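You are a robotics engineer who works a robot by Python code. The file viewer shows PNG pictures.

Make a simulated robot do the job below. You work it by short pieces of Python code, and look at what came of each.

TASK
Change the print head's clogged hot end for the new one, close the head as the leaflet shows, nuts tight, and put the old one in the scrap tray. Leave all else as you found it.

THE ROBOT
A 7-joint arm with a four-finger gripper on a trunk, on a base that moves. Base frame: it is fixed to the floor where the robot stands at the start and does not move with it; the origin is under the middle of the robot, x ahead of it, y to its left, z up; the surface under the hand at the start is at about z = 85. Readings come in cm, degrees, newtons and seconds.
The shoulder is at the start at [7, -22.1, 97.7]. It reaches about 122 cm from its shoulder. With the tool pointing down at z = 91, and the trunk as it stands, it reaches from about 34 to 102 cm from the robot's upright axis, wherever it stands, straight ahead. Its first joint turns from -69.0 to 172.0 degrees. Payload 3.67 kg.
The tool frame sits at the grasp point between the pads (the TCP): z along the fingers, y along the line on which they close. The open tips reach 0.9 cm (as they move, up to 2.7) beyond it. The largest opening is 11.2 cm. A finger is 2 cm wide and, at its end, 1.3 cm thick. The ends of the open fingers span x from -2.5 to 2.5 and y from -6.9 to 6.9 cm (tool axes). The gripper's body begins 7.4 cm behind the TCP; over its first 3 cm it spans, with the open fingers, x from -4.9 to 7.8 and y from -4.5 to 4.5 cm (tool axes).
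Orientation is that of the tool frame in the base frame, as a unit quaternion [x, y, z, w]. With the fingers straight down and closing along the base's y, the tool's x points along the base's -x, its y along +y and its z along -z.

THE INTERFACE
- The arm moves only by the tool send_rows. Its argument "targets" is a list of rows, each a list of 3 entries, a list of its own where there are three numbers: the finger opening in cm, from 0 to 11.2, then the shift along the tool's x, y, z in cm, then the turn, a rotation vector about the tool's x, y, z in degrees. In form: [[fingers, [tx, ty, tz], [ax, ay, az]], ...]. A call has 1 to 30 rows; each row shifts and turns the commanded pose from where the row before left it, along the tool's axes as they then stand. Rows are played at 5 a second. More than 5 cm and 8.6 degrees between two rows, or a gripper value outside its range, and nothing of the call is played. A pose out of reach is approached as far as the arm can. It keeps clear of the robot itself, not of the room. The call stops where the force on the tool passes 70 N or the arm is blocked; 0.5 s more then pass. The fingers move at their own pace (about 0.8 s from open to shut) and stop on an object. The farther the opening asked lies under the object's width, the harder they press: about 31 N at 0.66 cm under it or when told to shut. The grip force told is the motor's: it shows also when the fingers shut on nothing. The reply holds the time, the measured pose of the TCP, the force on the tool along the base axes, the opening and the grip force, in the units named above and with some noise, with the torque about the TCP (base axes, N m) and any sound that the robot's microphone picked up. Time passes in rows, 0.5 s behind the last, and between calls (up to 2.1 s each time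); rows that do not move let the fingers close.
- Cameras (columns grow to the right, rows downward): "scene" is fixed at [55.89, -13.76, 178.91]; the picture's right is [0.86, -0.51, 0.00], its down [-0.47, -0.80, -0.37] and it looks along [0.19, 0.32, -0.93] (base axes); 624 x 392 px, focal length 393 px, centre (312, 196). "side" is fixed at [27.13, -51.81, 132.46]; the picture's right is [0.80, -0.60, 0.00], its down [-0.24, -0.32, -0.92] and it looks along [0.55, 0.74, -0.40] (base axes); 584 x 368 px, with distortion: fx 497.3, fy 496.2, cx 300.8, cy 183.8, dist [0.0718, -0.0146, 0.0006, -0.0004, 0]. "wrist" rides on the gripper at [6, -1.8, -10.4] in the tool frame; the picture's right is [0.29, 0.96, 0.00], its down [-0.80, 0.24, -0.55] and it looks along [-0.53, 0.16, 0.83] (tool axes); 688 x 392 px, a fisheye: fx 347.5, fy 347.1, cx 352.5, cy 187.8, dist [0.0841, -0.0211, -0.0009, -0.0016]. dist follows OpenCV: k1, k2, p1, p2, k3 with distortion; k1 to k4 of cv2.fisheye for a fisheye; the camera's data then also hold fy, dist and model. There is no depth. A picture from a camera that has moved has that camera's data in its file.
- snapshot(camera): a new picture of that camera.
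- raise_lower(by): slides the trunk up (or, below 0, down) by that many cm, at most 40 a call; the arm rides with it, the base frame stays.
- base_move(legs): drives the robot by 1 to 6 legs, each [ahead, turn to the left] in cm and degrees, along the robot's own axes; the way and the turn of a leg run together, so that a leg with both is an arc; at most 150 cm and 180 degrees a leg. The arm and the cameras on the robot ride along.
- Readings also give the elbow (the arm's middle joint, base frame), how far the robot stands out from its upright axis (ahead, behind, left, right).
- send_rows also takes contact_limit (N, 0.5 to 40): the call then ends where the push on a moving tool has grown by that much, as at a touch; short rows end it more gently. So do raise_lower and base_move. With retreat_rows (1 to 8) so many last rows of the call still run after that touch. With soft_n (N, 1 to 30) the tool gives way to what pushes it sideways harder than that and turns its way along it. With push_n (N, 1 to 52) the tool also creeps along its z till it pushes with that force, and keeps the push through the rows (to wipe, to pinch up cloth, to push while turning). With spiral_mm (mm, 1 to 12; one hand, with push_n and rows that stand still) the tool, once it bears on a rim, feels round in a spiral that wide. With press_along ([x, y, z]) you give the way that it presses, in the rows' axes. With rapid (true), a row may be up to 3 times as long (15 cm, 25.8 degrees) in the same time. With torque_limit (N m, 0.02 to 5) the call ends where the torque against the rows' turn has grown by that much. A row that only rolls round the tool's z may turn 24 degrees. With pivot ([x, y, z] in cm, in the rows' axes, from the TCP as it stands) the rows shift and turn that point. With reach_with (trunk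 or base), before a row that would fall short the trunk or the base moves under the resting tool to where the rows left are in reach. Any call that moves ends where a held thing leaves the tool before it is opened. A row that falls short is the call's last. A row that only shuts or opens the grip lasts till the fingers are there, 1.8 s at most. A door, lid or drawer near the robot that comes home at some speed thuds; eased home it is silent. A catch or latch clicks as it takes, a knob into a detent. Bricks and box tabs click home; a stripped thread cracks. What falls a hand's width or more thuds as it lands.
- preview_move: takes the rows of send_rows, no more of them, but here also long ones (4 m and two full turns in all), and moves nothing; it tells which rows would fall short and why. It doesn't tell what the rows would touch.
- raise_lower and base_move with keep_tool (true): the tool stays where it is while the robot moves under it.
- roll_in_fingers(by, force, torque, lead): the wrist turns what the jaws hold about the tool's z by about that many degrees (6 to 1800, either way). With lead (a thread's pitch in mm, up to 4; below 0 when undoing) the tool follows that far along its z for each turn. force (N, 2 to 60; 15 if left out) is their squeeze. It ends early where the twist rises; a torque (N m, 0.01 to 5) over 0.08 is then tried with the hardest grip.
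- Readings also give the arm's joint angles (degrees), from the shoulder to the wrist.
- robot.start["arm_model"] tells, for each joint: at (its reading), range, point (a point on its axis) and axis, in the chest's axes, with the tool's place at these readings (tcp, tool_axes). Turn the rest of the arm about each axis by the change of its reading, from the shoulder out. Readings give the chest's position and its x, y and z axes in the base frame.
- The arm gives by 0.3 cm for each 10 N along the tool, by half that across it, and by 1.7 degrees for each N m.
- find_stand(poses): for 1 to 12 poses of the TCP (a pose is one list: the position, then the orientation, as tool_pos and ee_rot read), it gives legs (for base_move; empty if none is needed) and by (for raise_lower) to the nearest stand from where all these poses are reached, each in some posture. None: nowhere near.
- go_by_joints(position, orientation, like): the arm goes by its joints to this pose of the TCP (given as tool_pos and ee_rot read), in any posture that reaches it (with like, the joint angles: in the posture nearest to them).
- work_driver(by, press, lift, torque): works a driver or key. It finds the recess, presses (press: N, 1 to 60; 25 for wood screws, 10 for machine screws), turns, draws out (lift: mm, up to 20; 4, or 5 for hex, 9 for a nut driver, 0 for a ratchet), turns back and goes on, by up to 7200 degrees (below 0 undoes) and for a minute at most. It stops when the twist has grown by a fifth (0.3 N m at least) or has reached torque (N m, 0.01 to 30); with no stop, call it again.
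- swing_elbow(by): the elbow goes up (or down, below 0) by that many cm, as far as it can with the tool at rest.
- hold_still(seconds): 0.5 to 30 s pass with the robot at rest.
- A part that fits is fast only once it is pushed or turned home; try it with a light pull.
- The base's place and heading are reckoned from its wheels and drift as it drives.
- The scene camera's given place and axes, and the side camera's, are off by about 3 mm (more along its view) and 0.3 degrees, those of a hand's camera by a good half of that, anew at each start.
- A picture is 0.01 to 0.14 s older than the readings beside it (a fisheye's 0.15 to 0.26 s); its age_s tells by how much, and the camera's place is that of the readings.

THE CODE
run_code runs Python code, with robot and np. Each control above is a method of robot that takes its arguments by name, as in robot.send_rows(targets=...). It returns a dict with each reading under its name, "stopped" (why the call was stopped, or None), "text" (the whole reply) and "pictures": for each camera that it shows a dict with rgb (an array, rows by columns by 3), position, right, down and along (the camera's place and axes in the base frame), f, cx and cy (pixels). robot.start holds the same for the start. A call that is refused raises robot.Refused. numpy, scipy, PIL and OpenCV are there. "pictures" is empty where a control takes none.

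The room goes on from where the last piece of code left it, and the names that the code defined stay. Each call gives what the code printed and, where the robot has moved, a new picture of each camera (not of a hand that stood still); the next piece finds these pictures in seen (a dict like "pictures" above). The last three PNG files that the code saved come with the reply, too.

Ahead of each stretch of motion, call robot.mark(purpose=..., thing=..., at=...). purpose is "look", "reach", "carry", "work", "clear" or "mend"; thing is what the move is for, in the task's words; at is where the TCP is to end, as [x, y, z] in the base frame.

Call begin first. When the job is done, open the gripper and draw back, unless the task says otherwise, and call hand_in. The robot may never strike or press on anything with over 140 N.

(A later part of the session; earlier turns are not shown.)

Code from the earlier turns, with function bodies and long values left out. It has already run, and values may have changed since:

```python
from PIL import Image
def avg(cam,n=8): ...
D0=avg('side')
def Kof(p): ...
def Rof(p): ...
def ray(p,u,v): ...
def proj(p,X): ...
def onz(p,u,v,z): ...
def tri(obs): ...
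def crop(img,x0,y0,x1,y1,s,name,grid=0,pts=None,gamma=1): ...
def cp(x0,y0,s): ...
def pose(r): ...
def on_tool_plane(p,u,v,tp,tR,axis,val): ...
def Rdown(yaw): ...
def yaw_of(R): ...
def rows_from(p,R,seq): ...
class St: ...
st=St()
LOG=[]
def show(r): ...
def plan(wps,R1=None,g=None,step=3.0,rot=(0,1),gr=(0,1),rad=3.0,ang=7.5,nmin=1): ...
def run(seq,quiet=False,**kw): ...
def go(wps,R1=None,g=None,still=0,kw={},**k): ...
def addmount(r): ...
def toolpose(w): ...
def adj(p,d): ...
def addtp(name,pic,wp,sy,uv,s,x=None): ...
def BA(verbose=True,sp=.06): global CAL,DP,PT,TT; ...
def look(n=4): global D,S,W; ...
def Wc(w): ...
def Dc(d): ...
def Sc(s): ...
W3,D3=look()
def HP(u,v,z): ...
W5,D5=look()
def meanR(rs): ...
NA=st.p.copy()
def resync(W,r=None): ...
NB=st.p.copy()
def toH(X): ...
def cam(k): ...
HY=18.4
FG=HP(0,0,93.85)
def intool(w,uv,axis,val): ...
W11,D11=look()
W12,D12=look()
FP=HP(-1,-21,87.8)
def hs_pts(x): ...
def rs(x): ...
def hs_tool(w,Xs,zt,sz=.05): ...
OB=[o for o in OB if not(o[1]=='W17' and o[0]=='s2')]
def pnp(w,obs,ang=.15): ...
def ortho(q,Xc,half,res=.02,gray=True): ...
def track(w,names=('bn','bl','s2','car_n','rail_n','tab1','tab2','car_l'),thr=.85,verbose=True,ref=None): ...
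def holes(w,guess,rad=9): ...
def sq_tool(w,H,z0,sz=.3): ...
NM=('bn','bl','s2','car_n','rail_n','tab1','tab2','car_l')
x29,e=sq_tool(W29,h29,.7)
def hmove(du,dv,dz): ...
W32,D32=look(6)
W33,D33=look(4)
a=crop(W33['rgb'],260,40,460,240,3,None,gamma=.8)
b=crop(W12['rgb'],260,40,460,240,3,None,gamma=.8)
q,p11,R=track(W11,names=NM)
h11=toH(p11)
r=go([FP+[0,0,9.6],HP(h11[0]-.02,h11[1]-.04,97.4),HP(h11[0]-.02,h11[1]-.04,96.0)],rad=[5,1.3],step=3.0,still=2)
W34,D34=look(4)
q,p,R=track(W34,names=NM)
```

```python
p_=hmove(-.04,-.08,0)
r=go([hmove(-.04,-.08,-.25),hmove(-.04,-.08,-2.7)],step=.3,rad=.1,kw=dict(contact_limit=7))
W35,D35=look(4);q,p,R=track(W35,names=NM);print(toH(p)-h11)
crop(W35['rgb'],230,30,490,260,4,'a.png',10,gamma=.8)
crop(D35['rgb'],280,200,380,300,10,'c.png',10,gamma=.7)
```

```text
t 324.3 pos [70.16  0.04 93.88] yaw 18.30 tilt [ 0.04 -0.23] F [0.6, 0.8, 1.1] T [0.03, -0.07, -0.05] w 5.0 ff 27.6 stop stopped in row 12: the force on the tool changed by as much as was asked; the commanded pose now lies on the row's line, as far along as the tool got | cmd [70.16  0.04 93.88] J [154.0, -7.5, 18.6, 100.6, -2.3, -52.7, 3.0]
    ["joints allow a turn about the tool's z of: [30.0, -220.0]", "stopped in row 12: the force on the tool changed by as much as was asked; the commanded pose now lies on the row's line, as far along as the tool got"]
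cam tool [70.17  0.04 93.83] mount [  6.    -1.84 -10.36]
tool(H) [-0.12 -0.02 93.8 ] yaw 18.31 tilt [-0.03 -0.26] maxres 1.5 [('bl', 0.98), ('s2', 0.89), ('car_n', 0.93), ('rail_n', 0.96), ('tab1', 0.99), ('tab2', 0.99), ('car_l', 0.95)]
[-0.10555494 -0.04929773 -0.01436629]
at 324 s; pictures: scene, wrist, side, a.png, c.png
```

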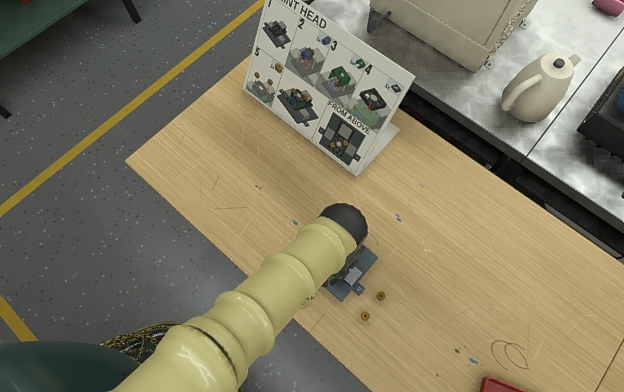

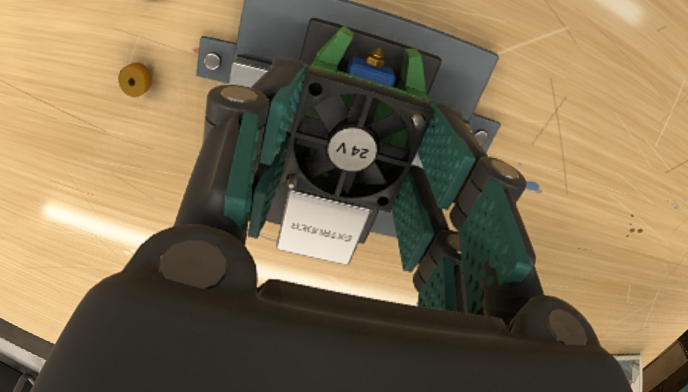

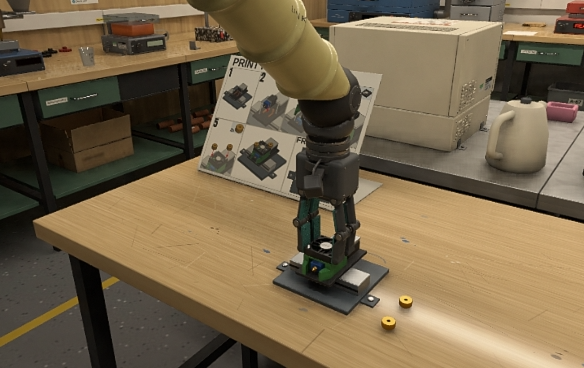

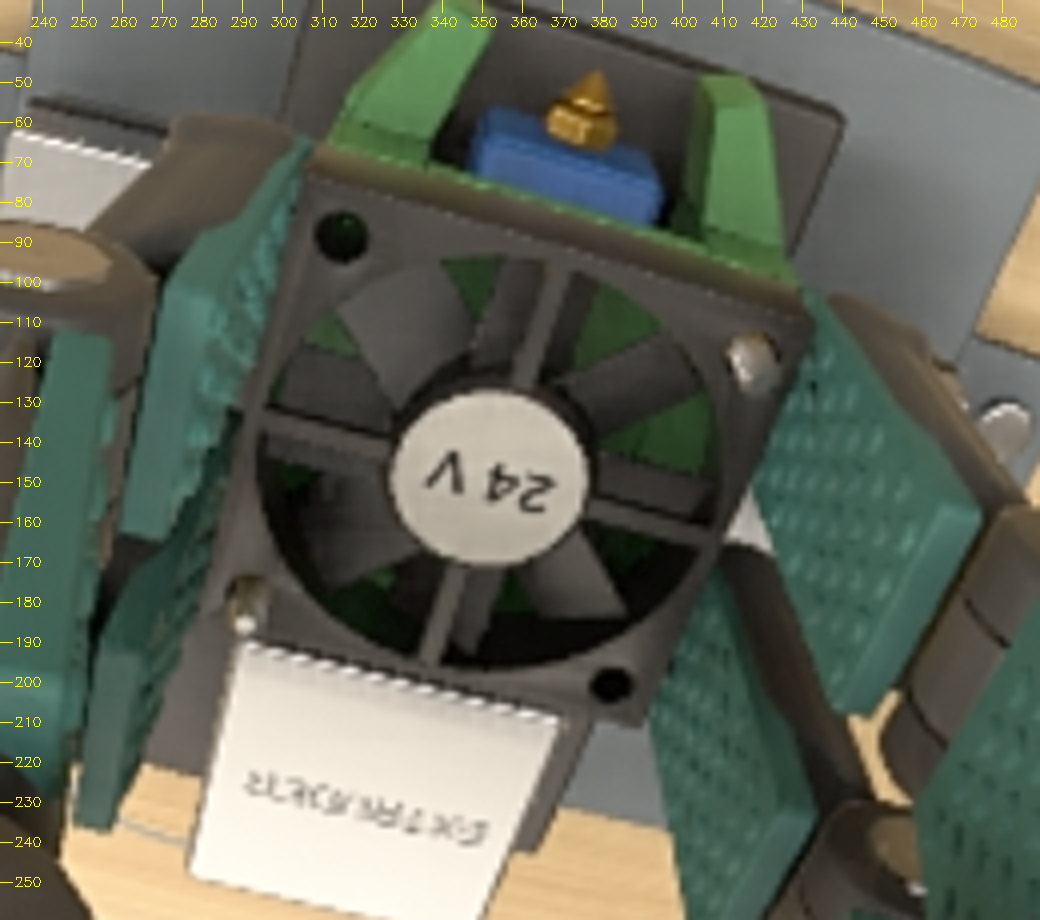

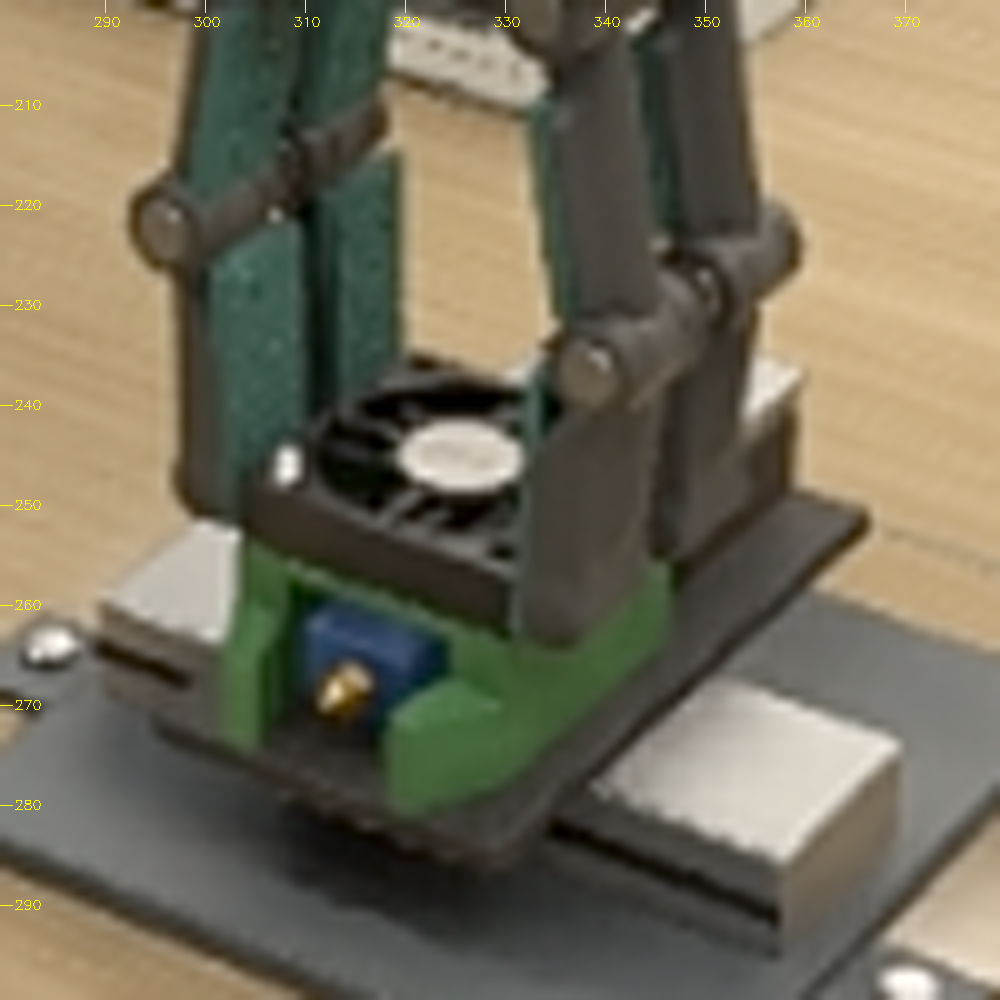

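```python
st.p=HP(-.09,-.05,93.82)
def blob(w,uv,rad=14):
    return holes(w,[uv],rad=6)[0]
S35=avg('scene',4)
nA=tri([(Dc(D35),*holes(D35,[(388,320.3)],4)[0]),(Sc(S35),365,316.3),(cam('W18'),112.5,23.5)]);nB=tri([(Dc(D35),*holes(D35,[(405,299)],4)[0]),(cam('W18'),113.3,126.3)])
print(nA,nB,NA,NB)
robot.mark(purpose='clear',thing='fan',at=list(st.p+[0,0,3]))
r=run([(st.p,st.R,6.2)]*2,quiet=True)
robot.mark(purpose='reach',thing='near thumb nut',at=list(NA))
r=go([st.p+[0,0,4.2],[NA[0],NA[1],97.3],[NA[0],NA[1],89.7]],Rdown(HY+90),g=3.0,gr=(.3,.8),rot=(.15,.9),rad=[2,5],step=2.8,still=1)
W36,D36=look(4)
crop(W36['rgb'],280,70,440,230,6,'a.png',10,gamma=.8)
```

```text
code47:15: RuntimeWarning: divide by zero encountered in divide
  m=np.clip((bg-P_)/(bg-lo)*2-.5,0,1)*(np.hypot(xx,yy)<=rad);u,v=u0+(m*xx).sum()/m.sum(),v0+(m*yy).sum()/m.sum()
code47:15: RuntimeWarning: invalid value encountered in divide
  m=np.clip((bg-P_)/(bg-lo)*2-.5,0,1)*(np.hypot(xx,yy)<=rad);u,v=u0+(m*xx).sum()/m.sum(),v0+(m*yy).sum()/m.sum()
Traceback (most recent call last):
  File "code56", line 6, in <module>
    nA=tri([(Dc(D35),*holes(D35,[(388,320.3)],4)[0]),(Sc(S35),365,316.3),(cam('W18'),112.5,23.5)]);nB=tri([(Dc(D35),*holes(D35,[(405,299)],4)[0]),(cam('W18'),113.3,126.3)])
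                                                                                                                     ~~~~~^^^^^^^^^^^^^^^^^^^
  File "code47", line 13, in holes
    u0,v0=int(round(u)),int(round(v));P_=g[v0-rad:v0+rad+1,u0-rad:u0+rad+1];yy,xx=np.mgrid[-rad:rad+1,-rad:rad+1]
              ~~~~~^^^
ValueError: cannot convert float NaN to integer
at 324 s; pictures: none, as the robot has not moved
```

```python
print(onz(Dc(D35),388,320.3,86.25),NA,NB)
robot.mark(purpose='clear',thing='fan',at=list(st.p+[0,0,3]))
r=run([(st.p,st.R,6.2)]*2,quiet=True)
robot.mark(purpose='reach',thing='near thumb nut',at=list(NA))
r=go([st.p+[0,0,4.2],[NA[0],NA[1],97.3],[NA[0],NA[1],89.7]],Rdown(HY+90),g=3.0,gr=(.3,.8),rot=(.15,.9),rad=[2,5],step=2.8,still=1)
W36,D36=look(4)
crop(W36['rgb'],280,70,440,230,6,'a.png',10,gamma=.8)
```

```text
[ 70.79230761 -13.38168213  86.25      ] [ 70.72 -13.41  87.98] [ 76.33 -11.64  87.95]
t 329.8 pos [ 70.61 -13.43  89.64] yaw 108.55 tilt [ 0. -0.] F [-0.1, 0.8, -0.5] T [0.0, 0.02, 0.0] w 3.0 ff 0.1 stop None | cmd [ 70.72 -13.41  89.7 ] J [146.2, 18.7, 27.5, 106.4, -37.2, -54.7, -69.8]
    ["joints allow a turn about the tool's z of: [160.0, -120.0]"]
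cam tool [ 70.68 -13.45  89.56] mount [  6.07  -1.88 -10.32]
at 330 s; pictures: scene, wrist, side, a.png
```

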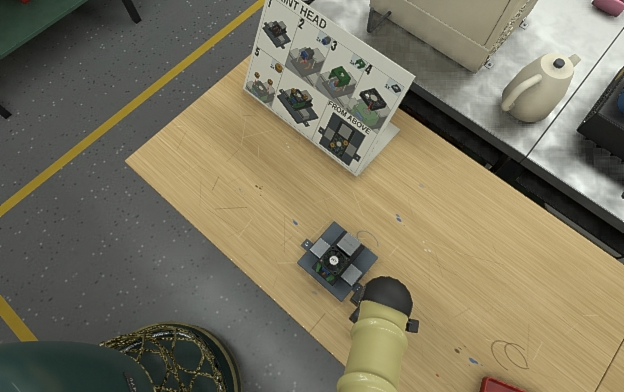

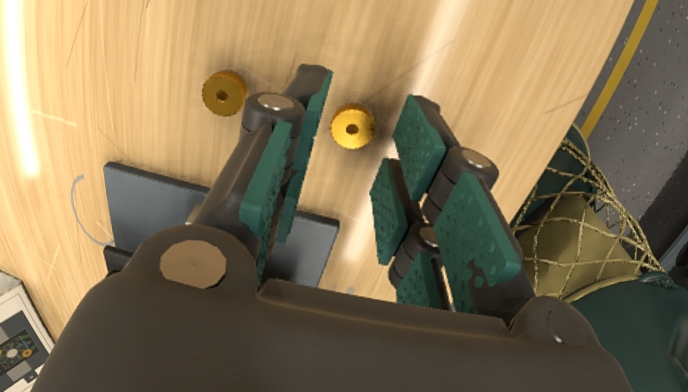

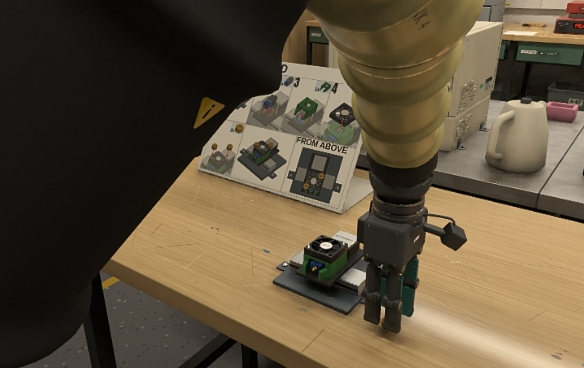

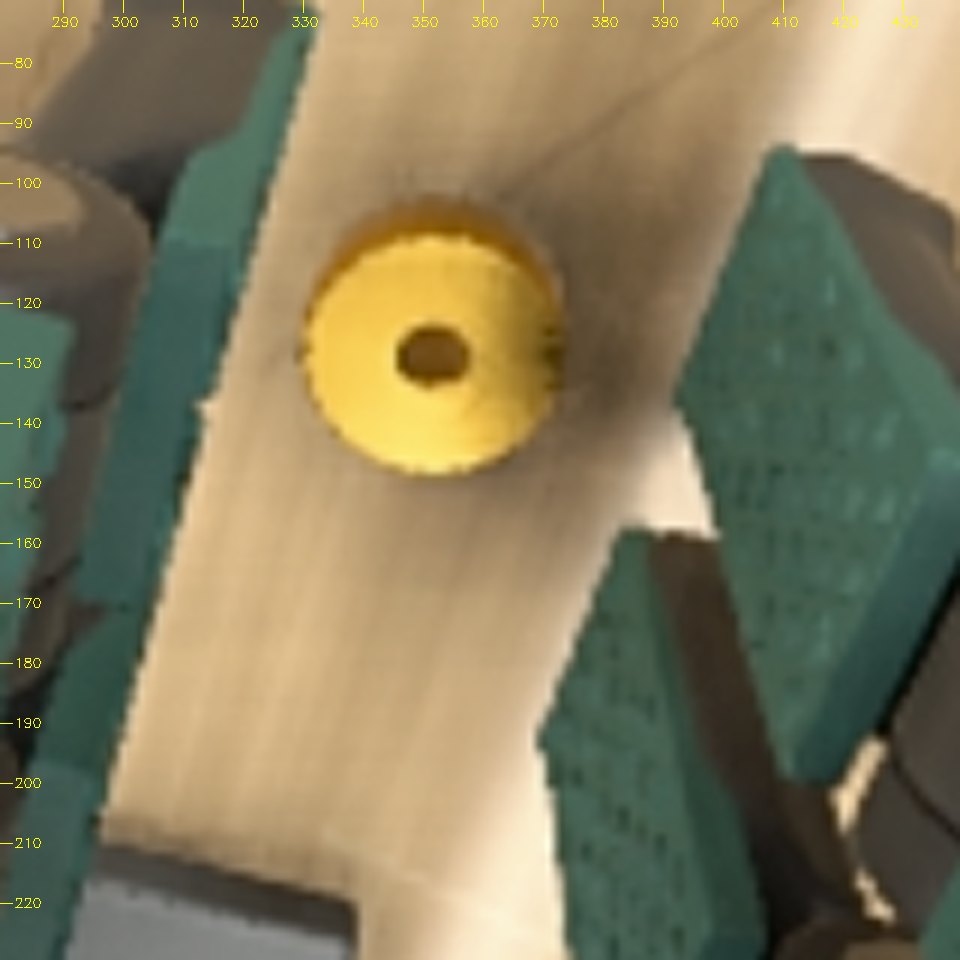

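```python
o=intool(W36,cp(280,70,6)(433,355),2,89.63-86.25);held=intool(W5,(352.3,147.5),2,87.98-86.25);print(o,held)
d=st.R@np.array([o[0]-held[0],o[1]-held[1],0]);G=np.array([NA[0]+d[0],NA[1]+d[1],87.98])
r=go([G],step=.6,kw=dict(contact_limit=4))
if not r['stopped']: r=run([(st.p,st.R,0.9)]*2)
W37,D37=look(3)
crop(W37['rgb'],280,70,440,230,5,'b.png',10,gamma=.8)
SA=PT['nutA'].copy();SB=PT['nutB'].copy();print(SA,SB)
ref3=pnp(W3,[(PT[o[0]],np.array(o[2:4])) for o in OB if o[1]=='W3' and o[0] in PT]);print(ref3[1],ref3[3])
robot.mark(purpose='carry',thing='near thumb nut',at=[SA[0],SA[1],95.4])
r=go([G+[0,0,9.9],[SA[0],SA[1],97.8],[SA[0],SA[1],96.2]],Rdown(HY+180),rot=(.1,.9),rad=[5,1.5],step=2.8,still=2)
W38,D38=look(5)
N3=('s1','s2','rail_l','rail_r','rail_n','hfar','mot_nl','mot_nr')
q,p,R=track(W38,names=N3,ref=ref3[0],thr=.8);print(p-SA)
crop(W38['rgb'],230,0,540,180,4,'a.png',10,gamma=.8,pts=proj(q,[PT[n] for n in N3]))
crop(D38['rgb'],280,200,380,300,8,'c.png',10,gamma=.7)
```

```text
[ 0.0543523 -0.0450182  3.38     ] [-0.01231896  0.00268524  1.73      ]
t 331.0 pos [ 70.87 -13.38  88.03] yaw 108.55 tilt [ 0. -0.] F [-0.7, -0.8, -0.2] T [-0.01, 0.02, -0.02] w 3.0 ff 0.0 stop None | cmd [ 70.79 -13.46  87.98] J [145.2, 18.4, 27.0, 106.9, -37.8, -53.1, -69.5]
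    ["joints allow a turn about the tool's z of: [160.0, -120.0]"]
t 331.8 pos [ 70.83 -13.3   87.98] yaw 108.55 tilt [-0.09  0.07] F [0.5, -0.8, 0.6] T [0.02, 0.0, 0.04] w 1.64 ff 22.0 stop None | cmd [ 70.79 -13.46  87.98] J [145.1, 18.3, 27.0, 106.7, -37.7, -53.1, -69.5]
    ['mean force: [0.39, 0.23, 0.55]', "joints allow a turn about the tool's z of: [160.0, -120.0]"]
cam tool [ 70.67 -13.26  88.  ] mount [  5.95  -1.68 -10.41]
[67.82986464  1.34379616 93.44147476] [72.88869541 -1.18398695 93.42037623]
[67.83924095  1.30345749 95.27631462] 0.5885195791477145
t 336.5 pos [67.79  1.45 96.08] yaw -161.47 tilt [-0.11 -0.02] F [0.0, 1.0, -0.1] T [-0.01, 0.02, -0.01] w 1.64 ff 22.2 stop None | cmd [67.83  1.34 96.2 ] J [137.1, 19.8, 53.7, 102.4, -47.8, -69.8, -138.4]
    ['mean force: [0.25, -0.13, -0.15]', "joints allow a turn about the tool's z of: [200.0, -40.0]"]
cam tool [67.75  1.25 96.11] mount [  5.92  -1.66 -10.42]
tool(H) [-2.05  2.01 96.12] yaw -161.63 tilt [-0.18 -0.08] maxres 0.9 [('s1', 0.98), ('s2', 0.97), ('rail_l', 0.99), ('rail_r', 0.97), ('rail_n', 0.97), ('hfar', 0.93), ('mot_nr', 0.9)]
[-0.04698157 -0.00758399  2.68220217]
at 337 s; pictures: scene, wrist, side, b.png, a.png, c.png
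```

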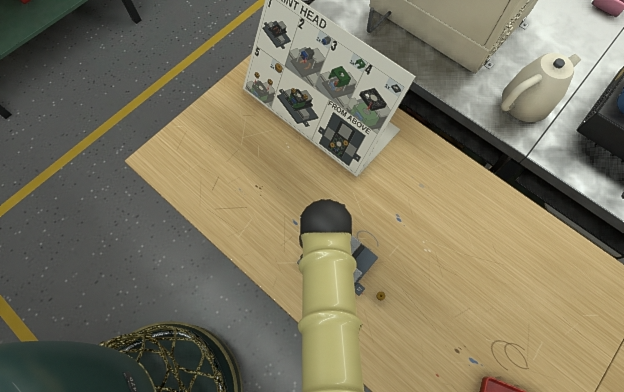

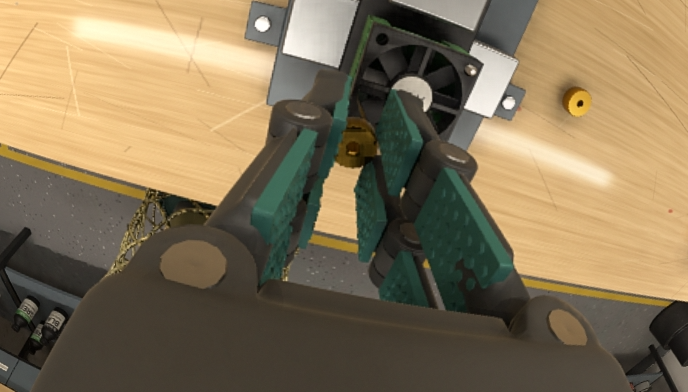

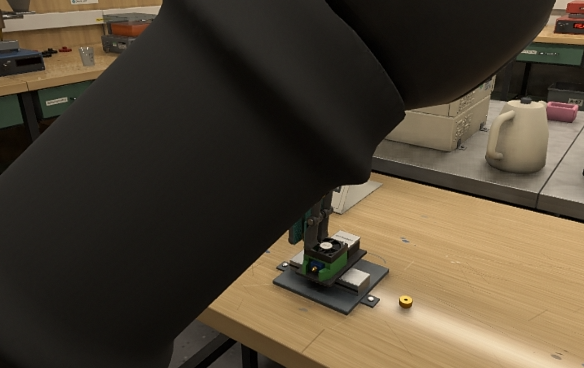

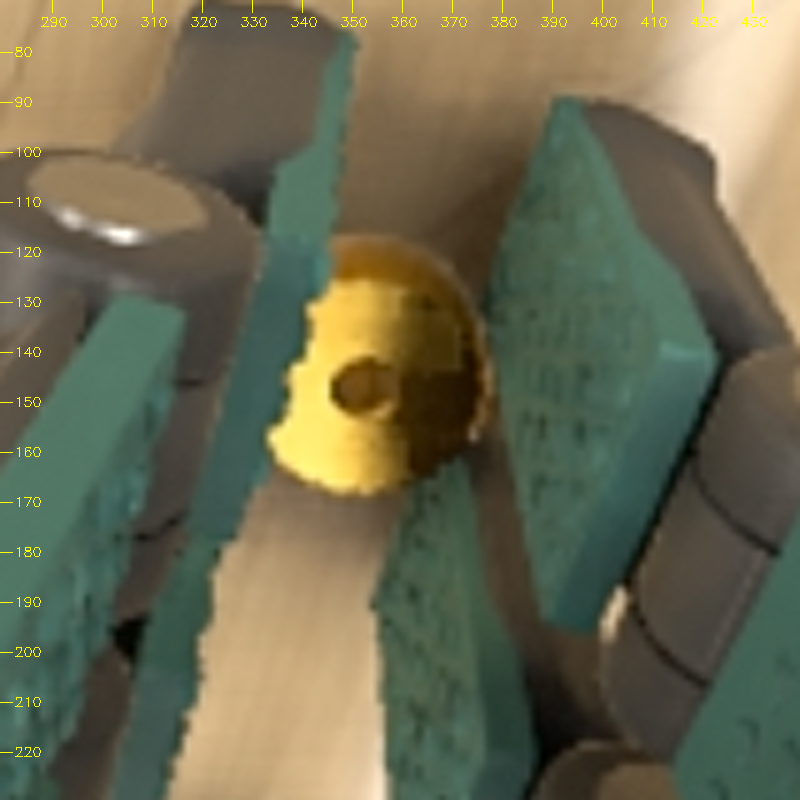

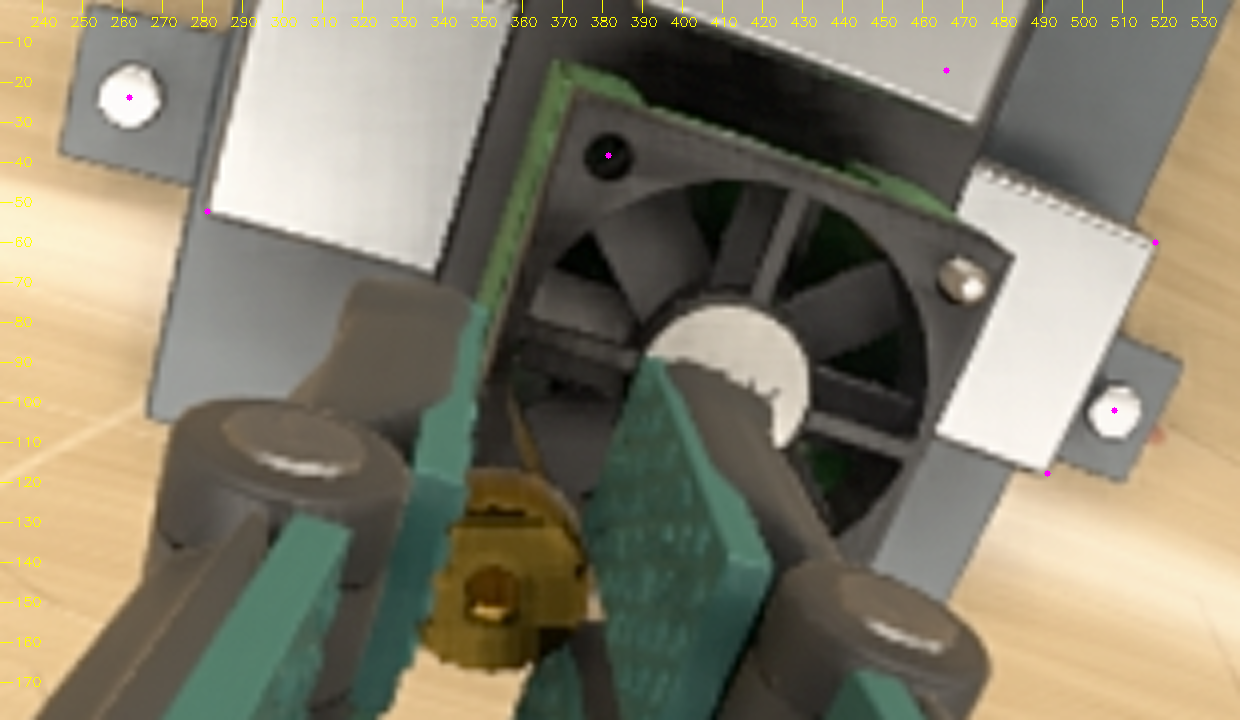

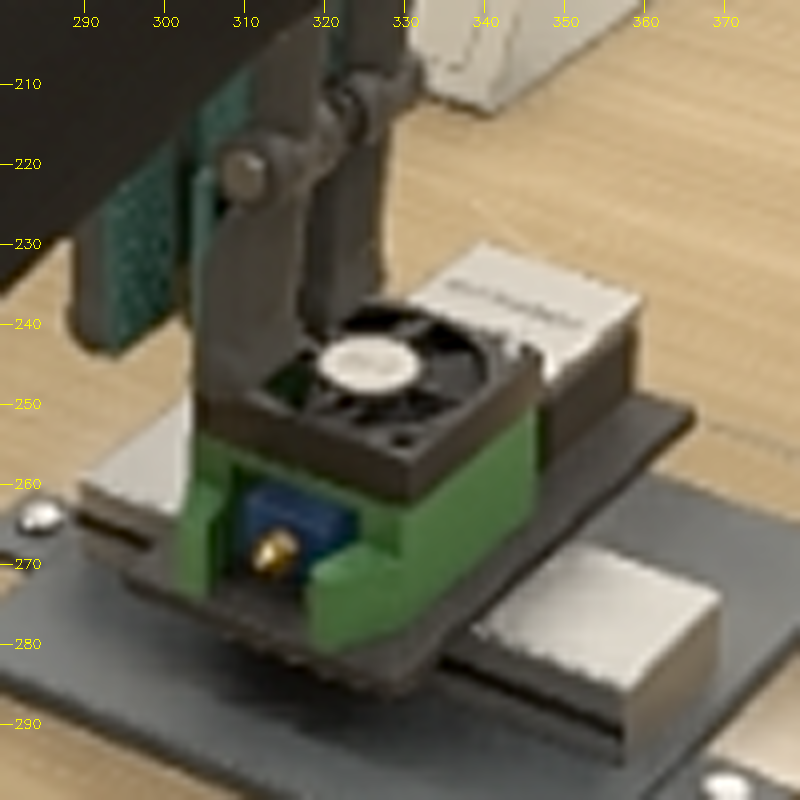

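```python
p_=st.p+[.04,0,0]
r=go([p_+[0,0,-.15],p_+[0,0,-1.2]],step=.12,rad=.05,kw=dict(contact_limit=4))
W39,D39=look(5);q,p,R=track(W39,names=N3[:6],ref=ref3[0],thr=.8);print(p-SA)
crop(W39['rgb'],280,70,440,230,5,'b.png',10,gamma=.8)
crop(D39['rgb'],280,200,380,300,8,'c.png',10,gamma=.7)
```

```text
t 339.1 pos [67.84  1.44 95.6 ] yaw -161.47 tilt [0. 0.] F [-0.9, 1.2, -0.2] T [0.02, -0.01, 0.07] w 1.64 ff 21.7 stop stopped in row 10: the force on the tool changed by as much as was asked; the commanded pose now lies on the row's line, as far along as the tool got | cmd [67.84  1.44 95.6 ] J [136.8, 19.7, 53.4, 102.6, -48.1, -69.2, -138.3]
    ["joints allow a turn about the tool's z of: [200.0, -40.0]", "stopped in row 10: the force on the tool changed by as much as was asked; the commanded pose now lies on the row's line, as far along as the tool got"]
cam tool [67.82  1.28 95.45] mount [  5.97  -1.68 -10.24]
tool(H) [-2.    2.02 95.46] yaw -161.56 tilt [-0.13 -0.03] maxres 0.9 [('s1', 0.98), ('s2', 0.97), ('rail_l', 0.98), ('rail_r', 0.97), ('rail_n', 0.98), ('hfar', 0.95)]
[-0.00126537  0.02239731  2.0181266 ]
at 339 s; pictures: scene, wrist, side, b.png, c.png
```

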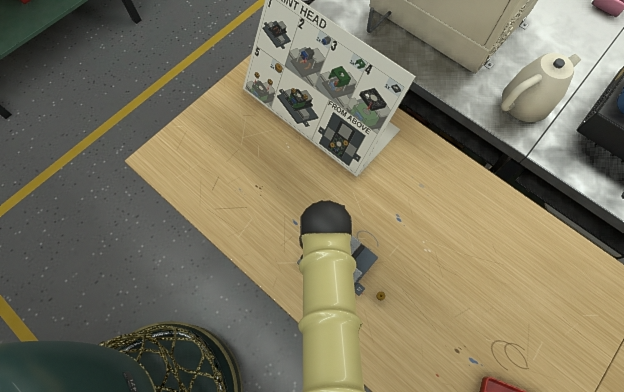

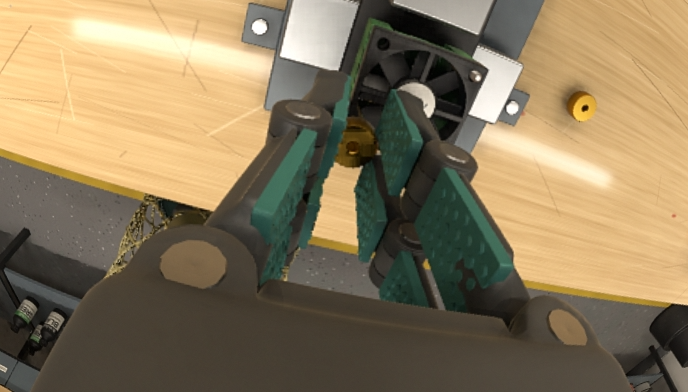

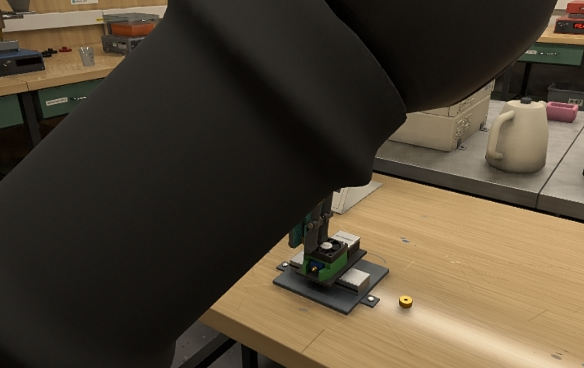

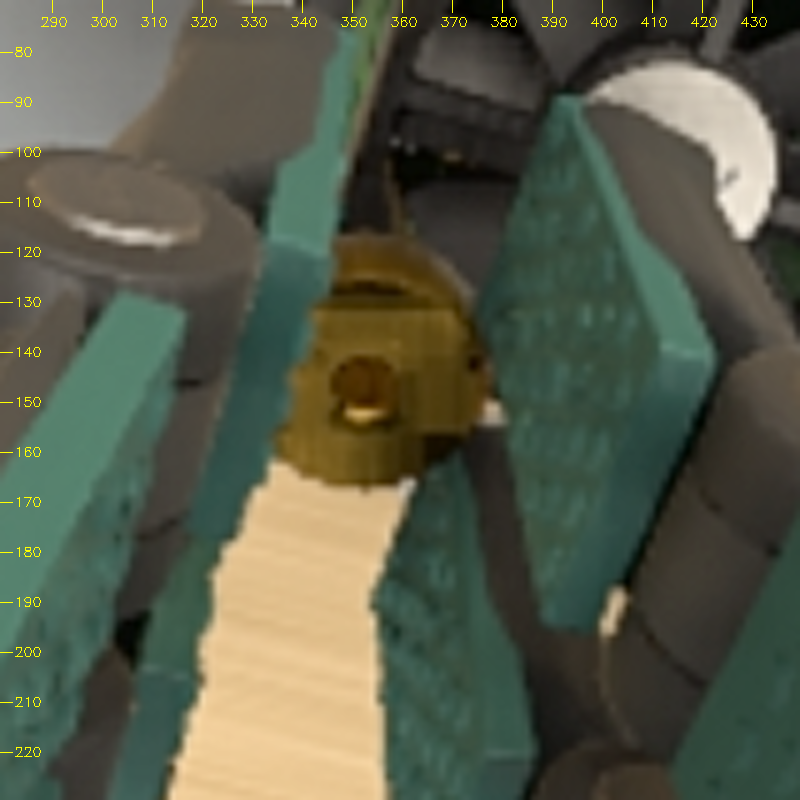

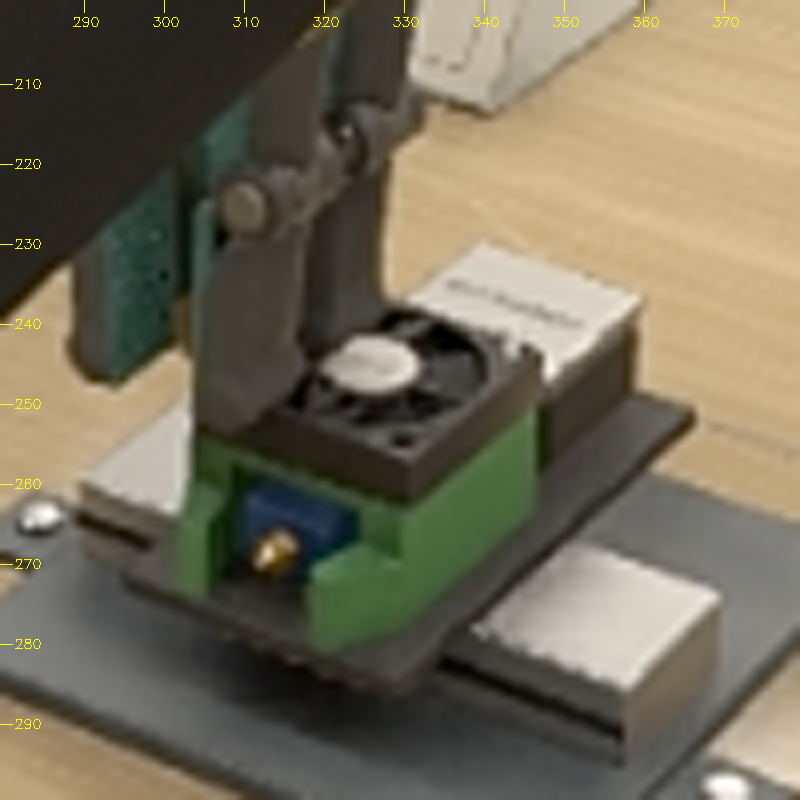

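```python
robot.mark(purpose='work',thing='near thumb nut',at=[SA[0],SA[1],95.1])
rows=[[0.9,[0,0,0],[0,0,0]]]+[[0.9,[0,0,0],[0,0,a]] for a in [8,14]+[18]*9+[11,5]]
r=robot.send_rows(targets=rows,push_n=4,torque_limit=0.15);st.last=r;LOG.append(r);show(r)
W40,D40=look(5);q,p,R=track(W40,names=NM);print(p-SA)
crop(W40['rgb'],280,70,440,230,5,'b.png',10,gamma=.8)
crop(D40['rgb'],280,200,380,300,8,'c.png',10,gamma=.7)
```

```text
t 342.6 pos [67.84  1.44 95.55] yaw -1.49 tilt [0.12 0.23] F [1.5, 2.7, 2.3] T [0.18, -0.13, 0.03] w 1.64 ff 21.0 stop None | cmd [67.84  1.44 95.6 ] J [159.1, -14.4, 14.3, 102.8, 10.0, -53.5, 14.2]
    ["joints allow a turn about the tool's z of: [0.0, -240.0]"]
cam tool [67.89  1.34 95.39] mount [  5.99  -1.93 -10.23]
tool(H) [-2.01  2.01 95.56] yaw -0.13 tilt [ 0.07 -0.36] maxres 10.2 [('bl', 0.96), ('car_n', 0.92), ('car_l', 0.97)]
[-0.01097683  0.00755525  2.114678  ]
at 343 s; pictures: scene, wrist, side, b.png, c.png
```

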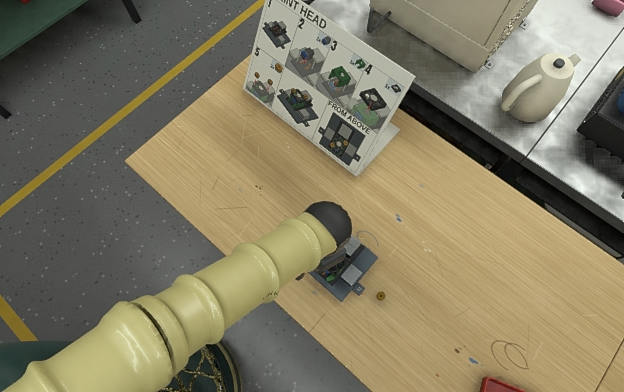

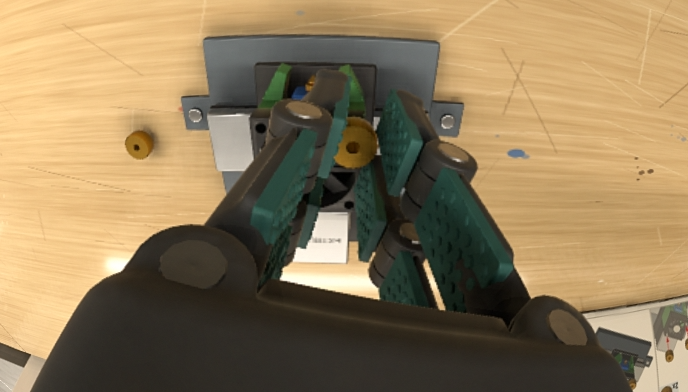

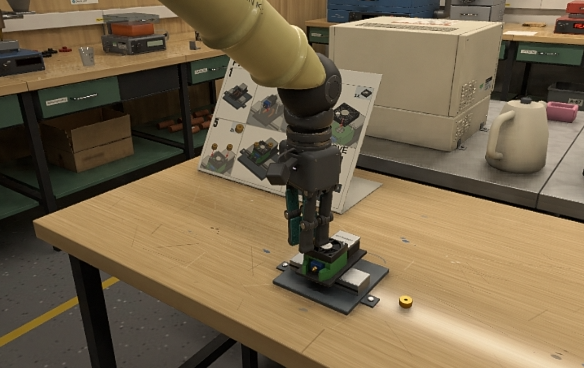

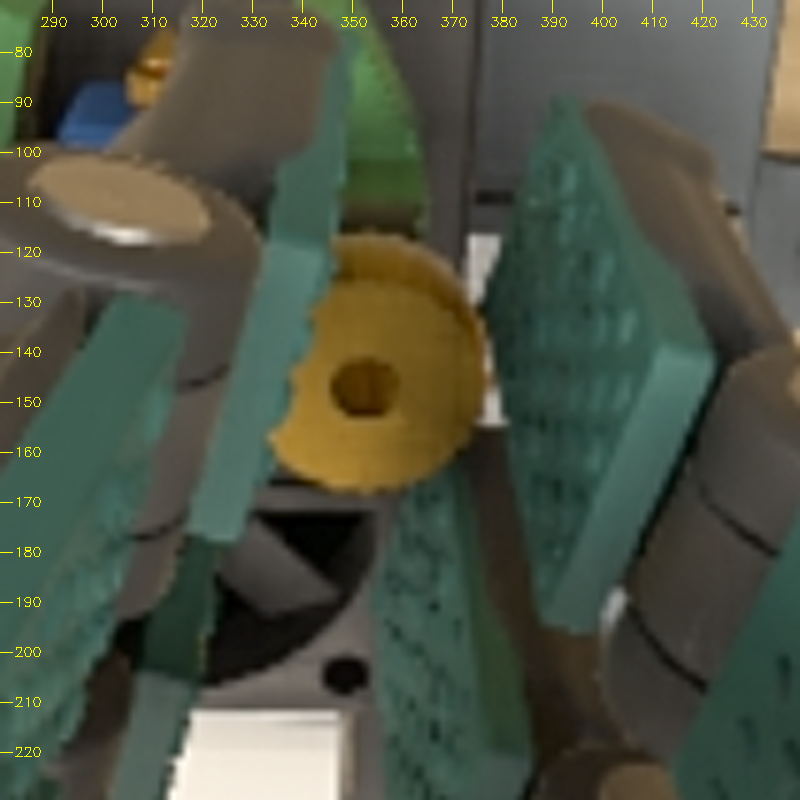

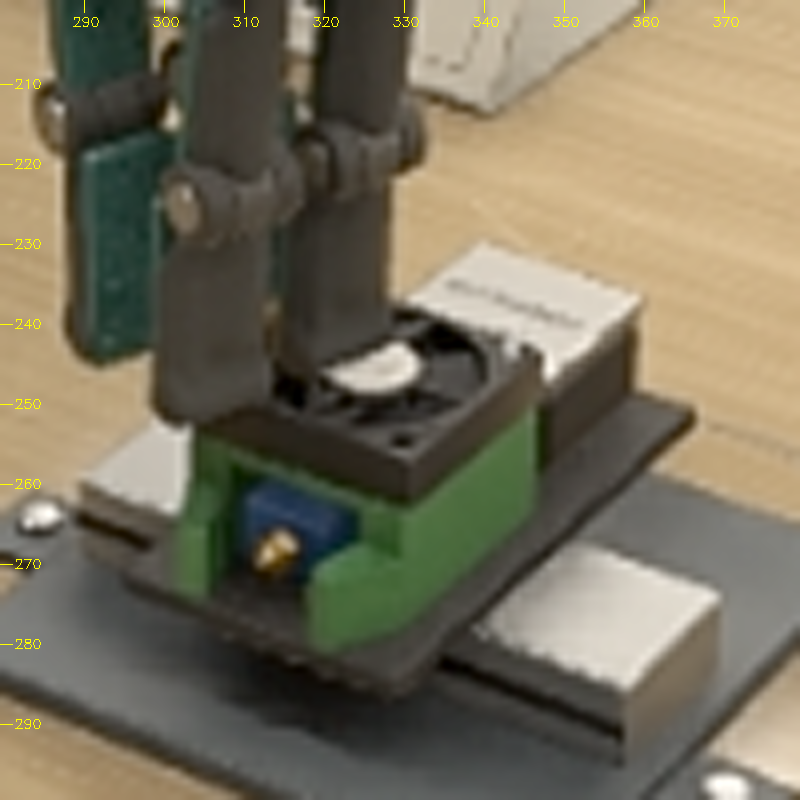

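```python
r=robot.roll_in_fingers(by=1800,force=15,torque=0.3,lead=0.8);st.last=r;LOG.append(r);show(r)
W41,D41=look(5)
crop(W41['rgb'],280,70,440,230,5,'b.png',10,gamma=.8)
crop(D41['rgb'],280,200,380,300,8,'c.png',10,gamma=.7)
```

```text
t 407.0 pos [67.93  1.38 95.2 ] yaw 16.22 tilt [-0.68  0.71] F [0.1, 0.1, 0.3] T [-0.04, -0.02, -0.01] w 2.53 ff 0.0 stop None | cmd [67.84  1.44 95.6 ] J [157.6, -10.7, 17.3, 102.4, 4.7, -53.6, 0.9]
    ['mean force: [0.12, -0.07, -0.38]', 'fingers rolled: 1060.0', 'strokes: 7']
cam tool [67.94  1.32 95.1 ] mount [  5.99  -1.87 -10.32]
at 407 s; pictures: scene, wrist, side, b.png, c.png
```

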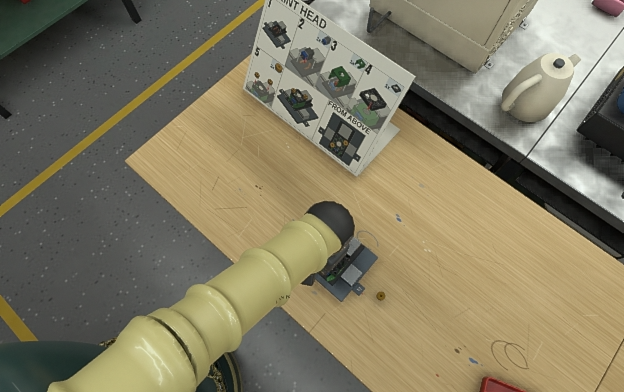

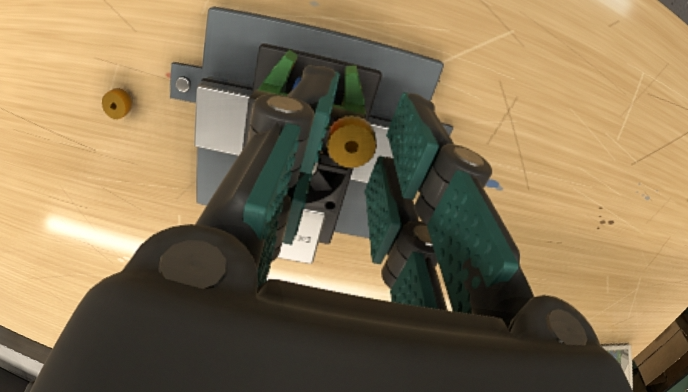

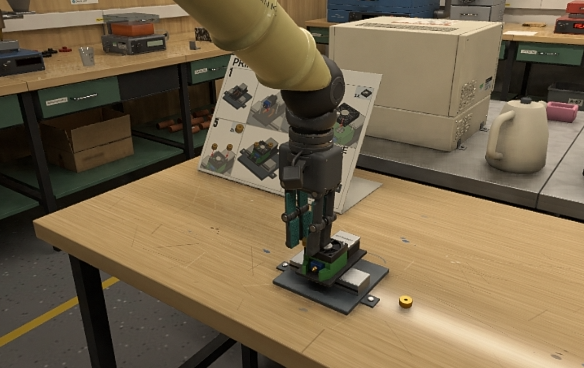

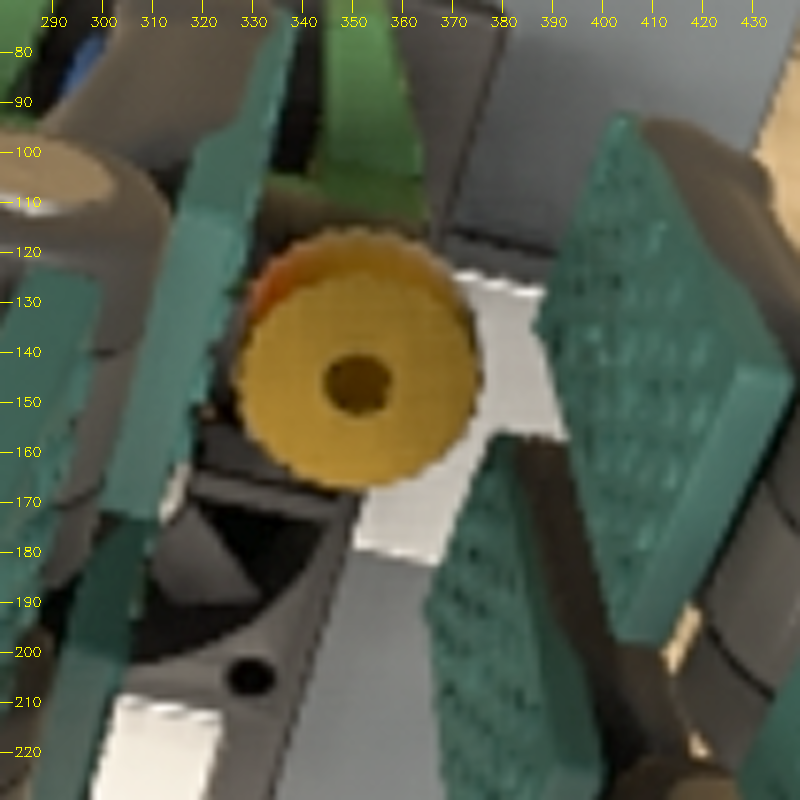

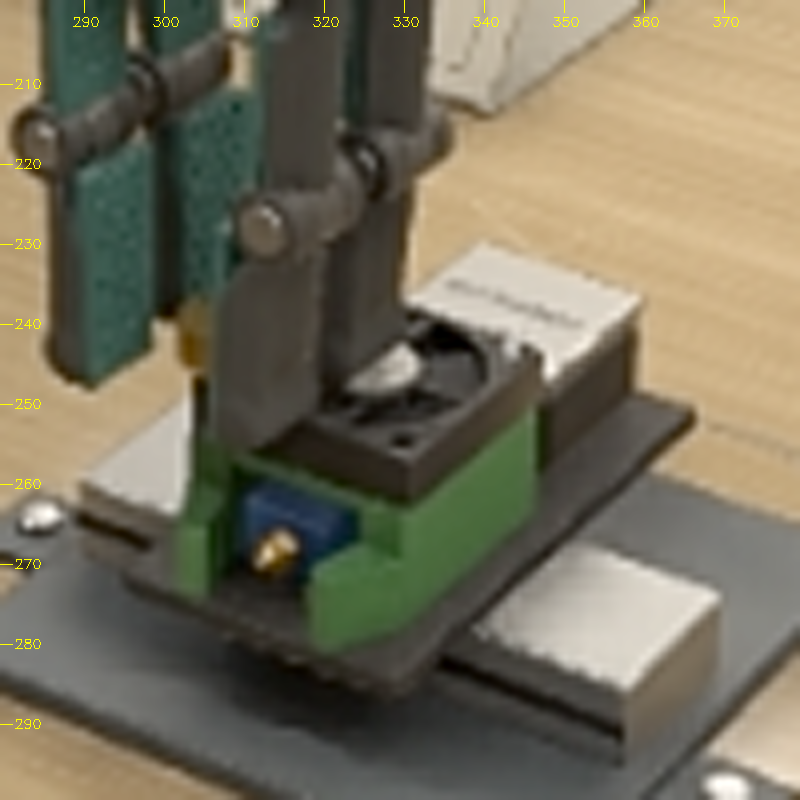

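```python
r=robot.roll_in_fingers(by=900,force=15,torque=0.3,lead=0.8);st.last=r;LOG.append(r);show(r)
W42,D42=look(5)
crop(W42['rgb'],280,70,440,230,5,'b.png',10,gamma=.8)
a=crop(D0['rgb'],295,228,325,258,16,None,gamma=.7);b=crop(D41['rgb'],295,228,325,258,16,None,gamma=.7);c=crop(D42['rgb'],295,228,325,258,16,None,gamma=.7)
Image.fromarray(np.hstack([a,b,c])).save('a.png')
```

```text
t 440.3 pos [67.88  1.25 95.  ] yaw 112.01 tilt [-0.6   0.96] F [0.2, 0.0, -0.7] T [-0.01, 0.0, 0.01] w 2.56 ff 0.1 stop it turns too hard, or the strokes slip, at about 0.19 N m | cmd [67.84  1.44 95.6 ] J [139.3, 17.9, 49.2, 102.7, -43.7, -65.9, -55.3]
    ['mean force: [-0.37, -0.01, 0.09]', 'fingers rolled: 245.0', 'strokes: 4', 'stopped: it turns too hard, or the strokes slip, at about 0.19 N m']
cam tool [67.88  1.33 94.96] mount [  5.97  -1.87 -10.35]
at 440 s; pictures: scene, wrist, side, b.png, a.png
```

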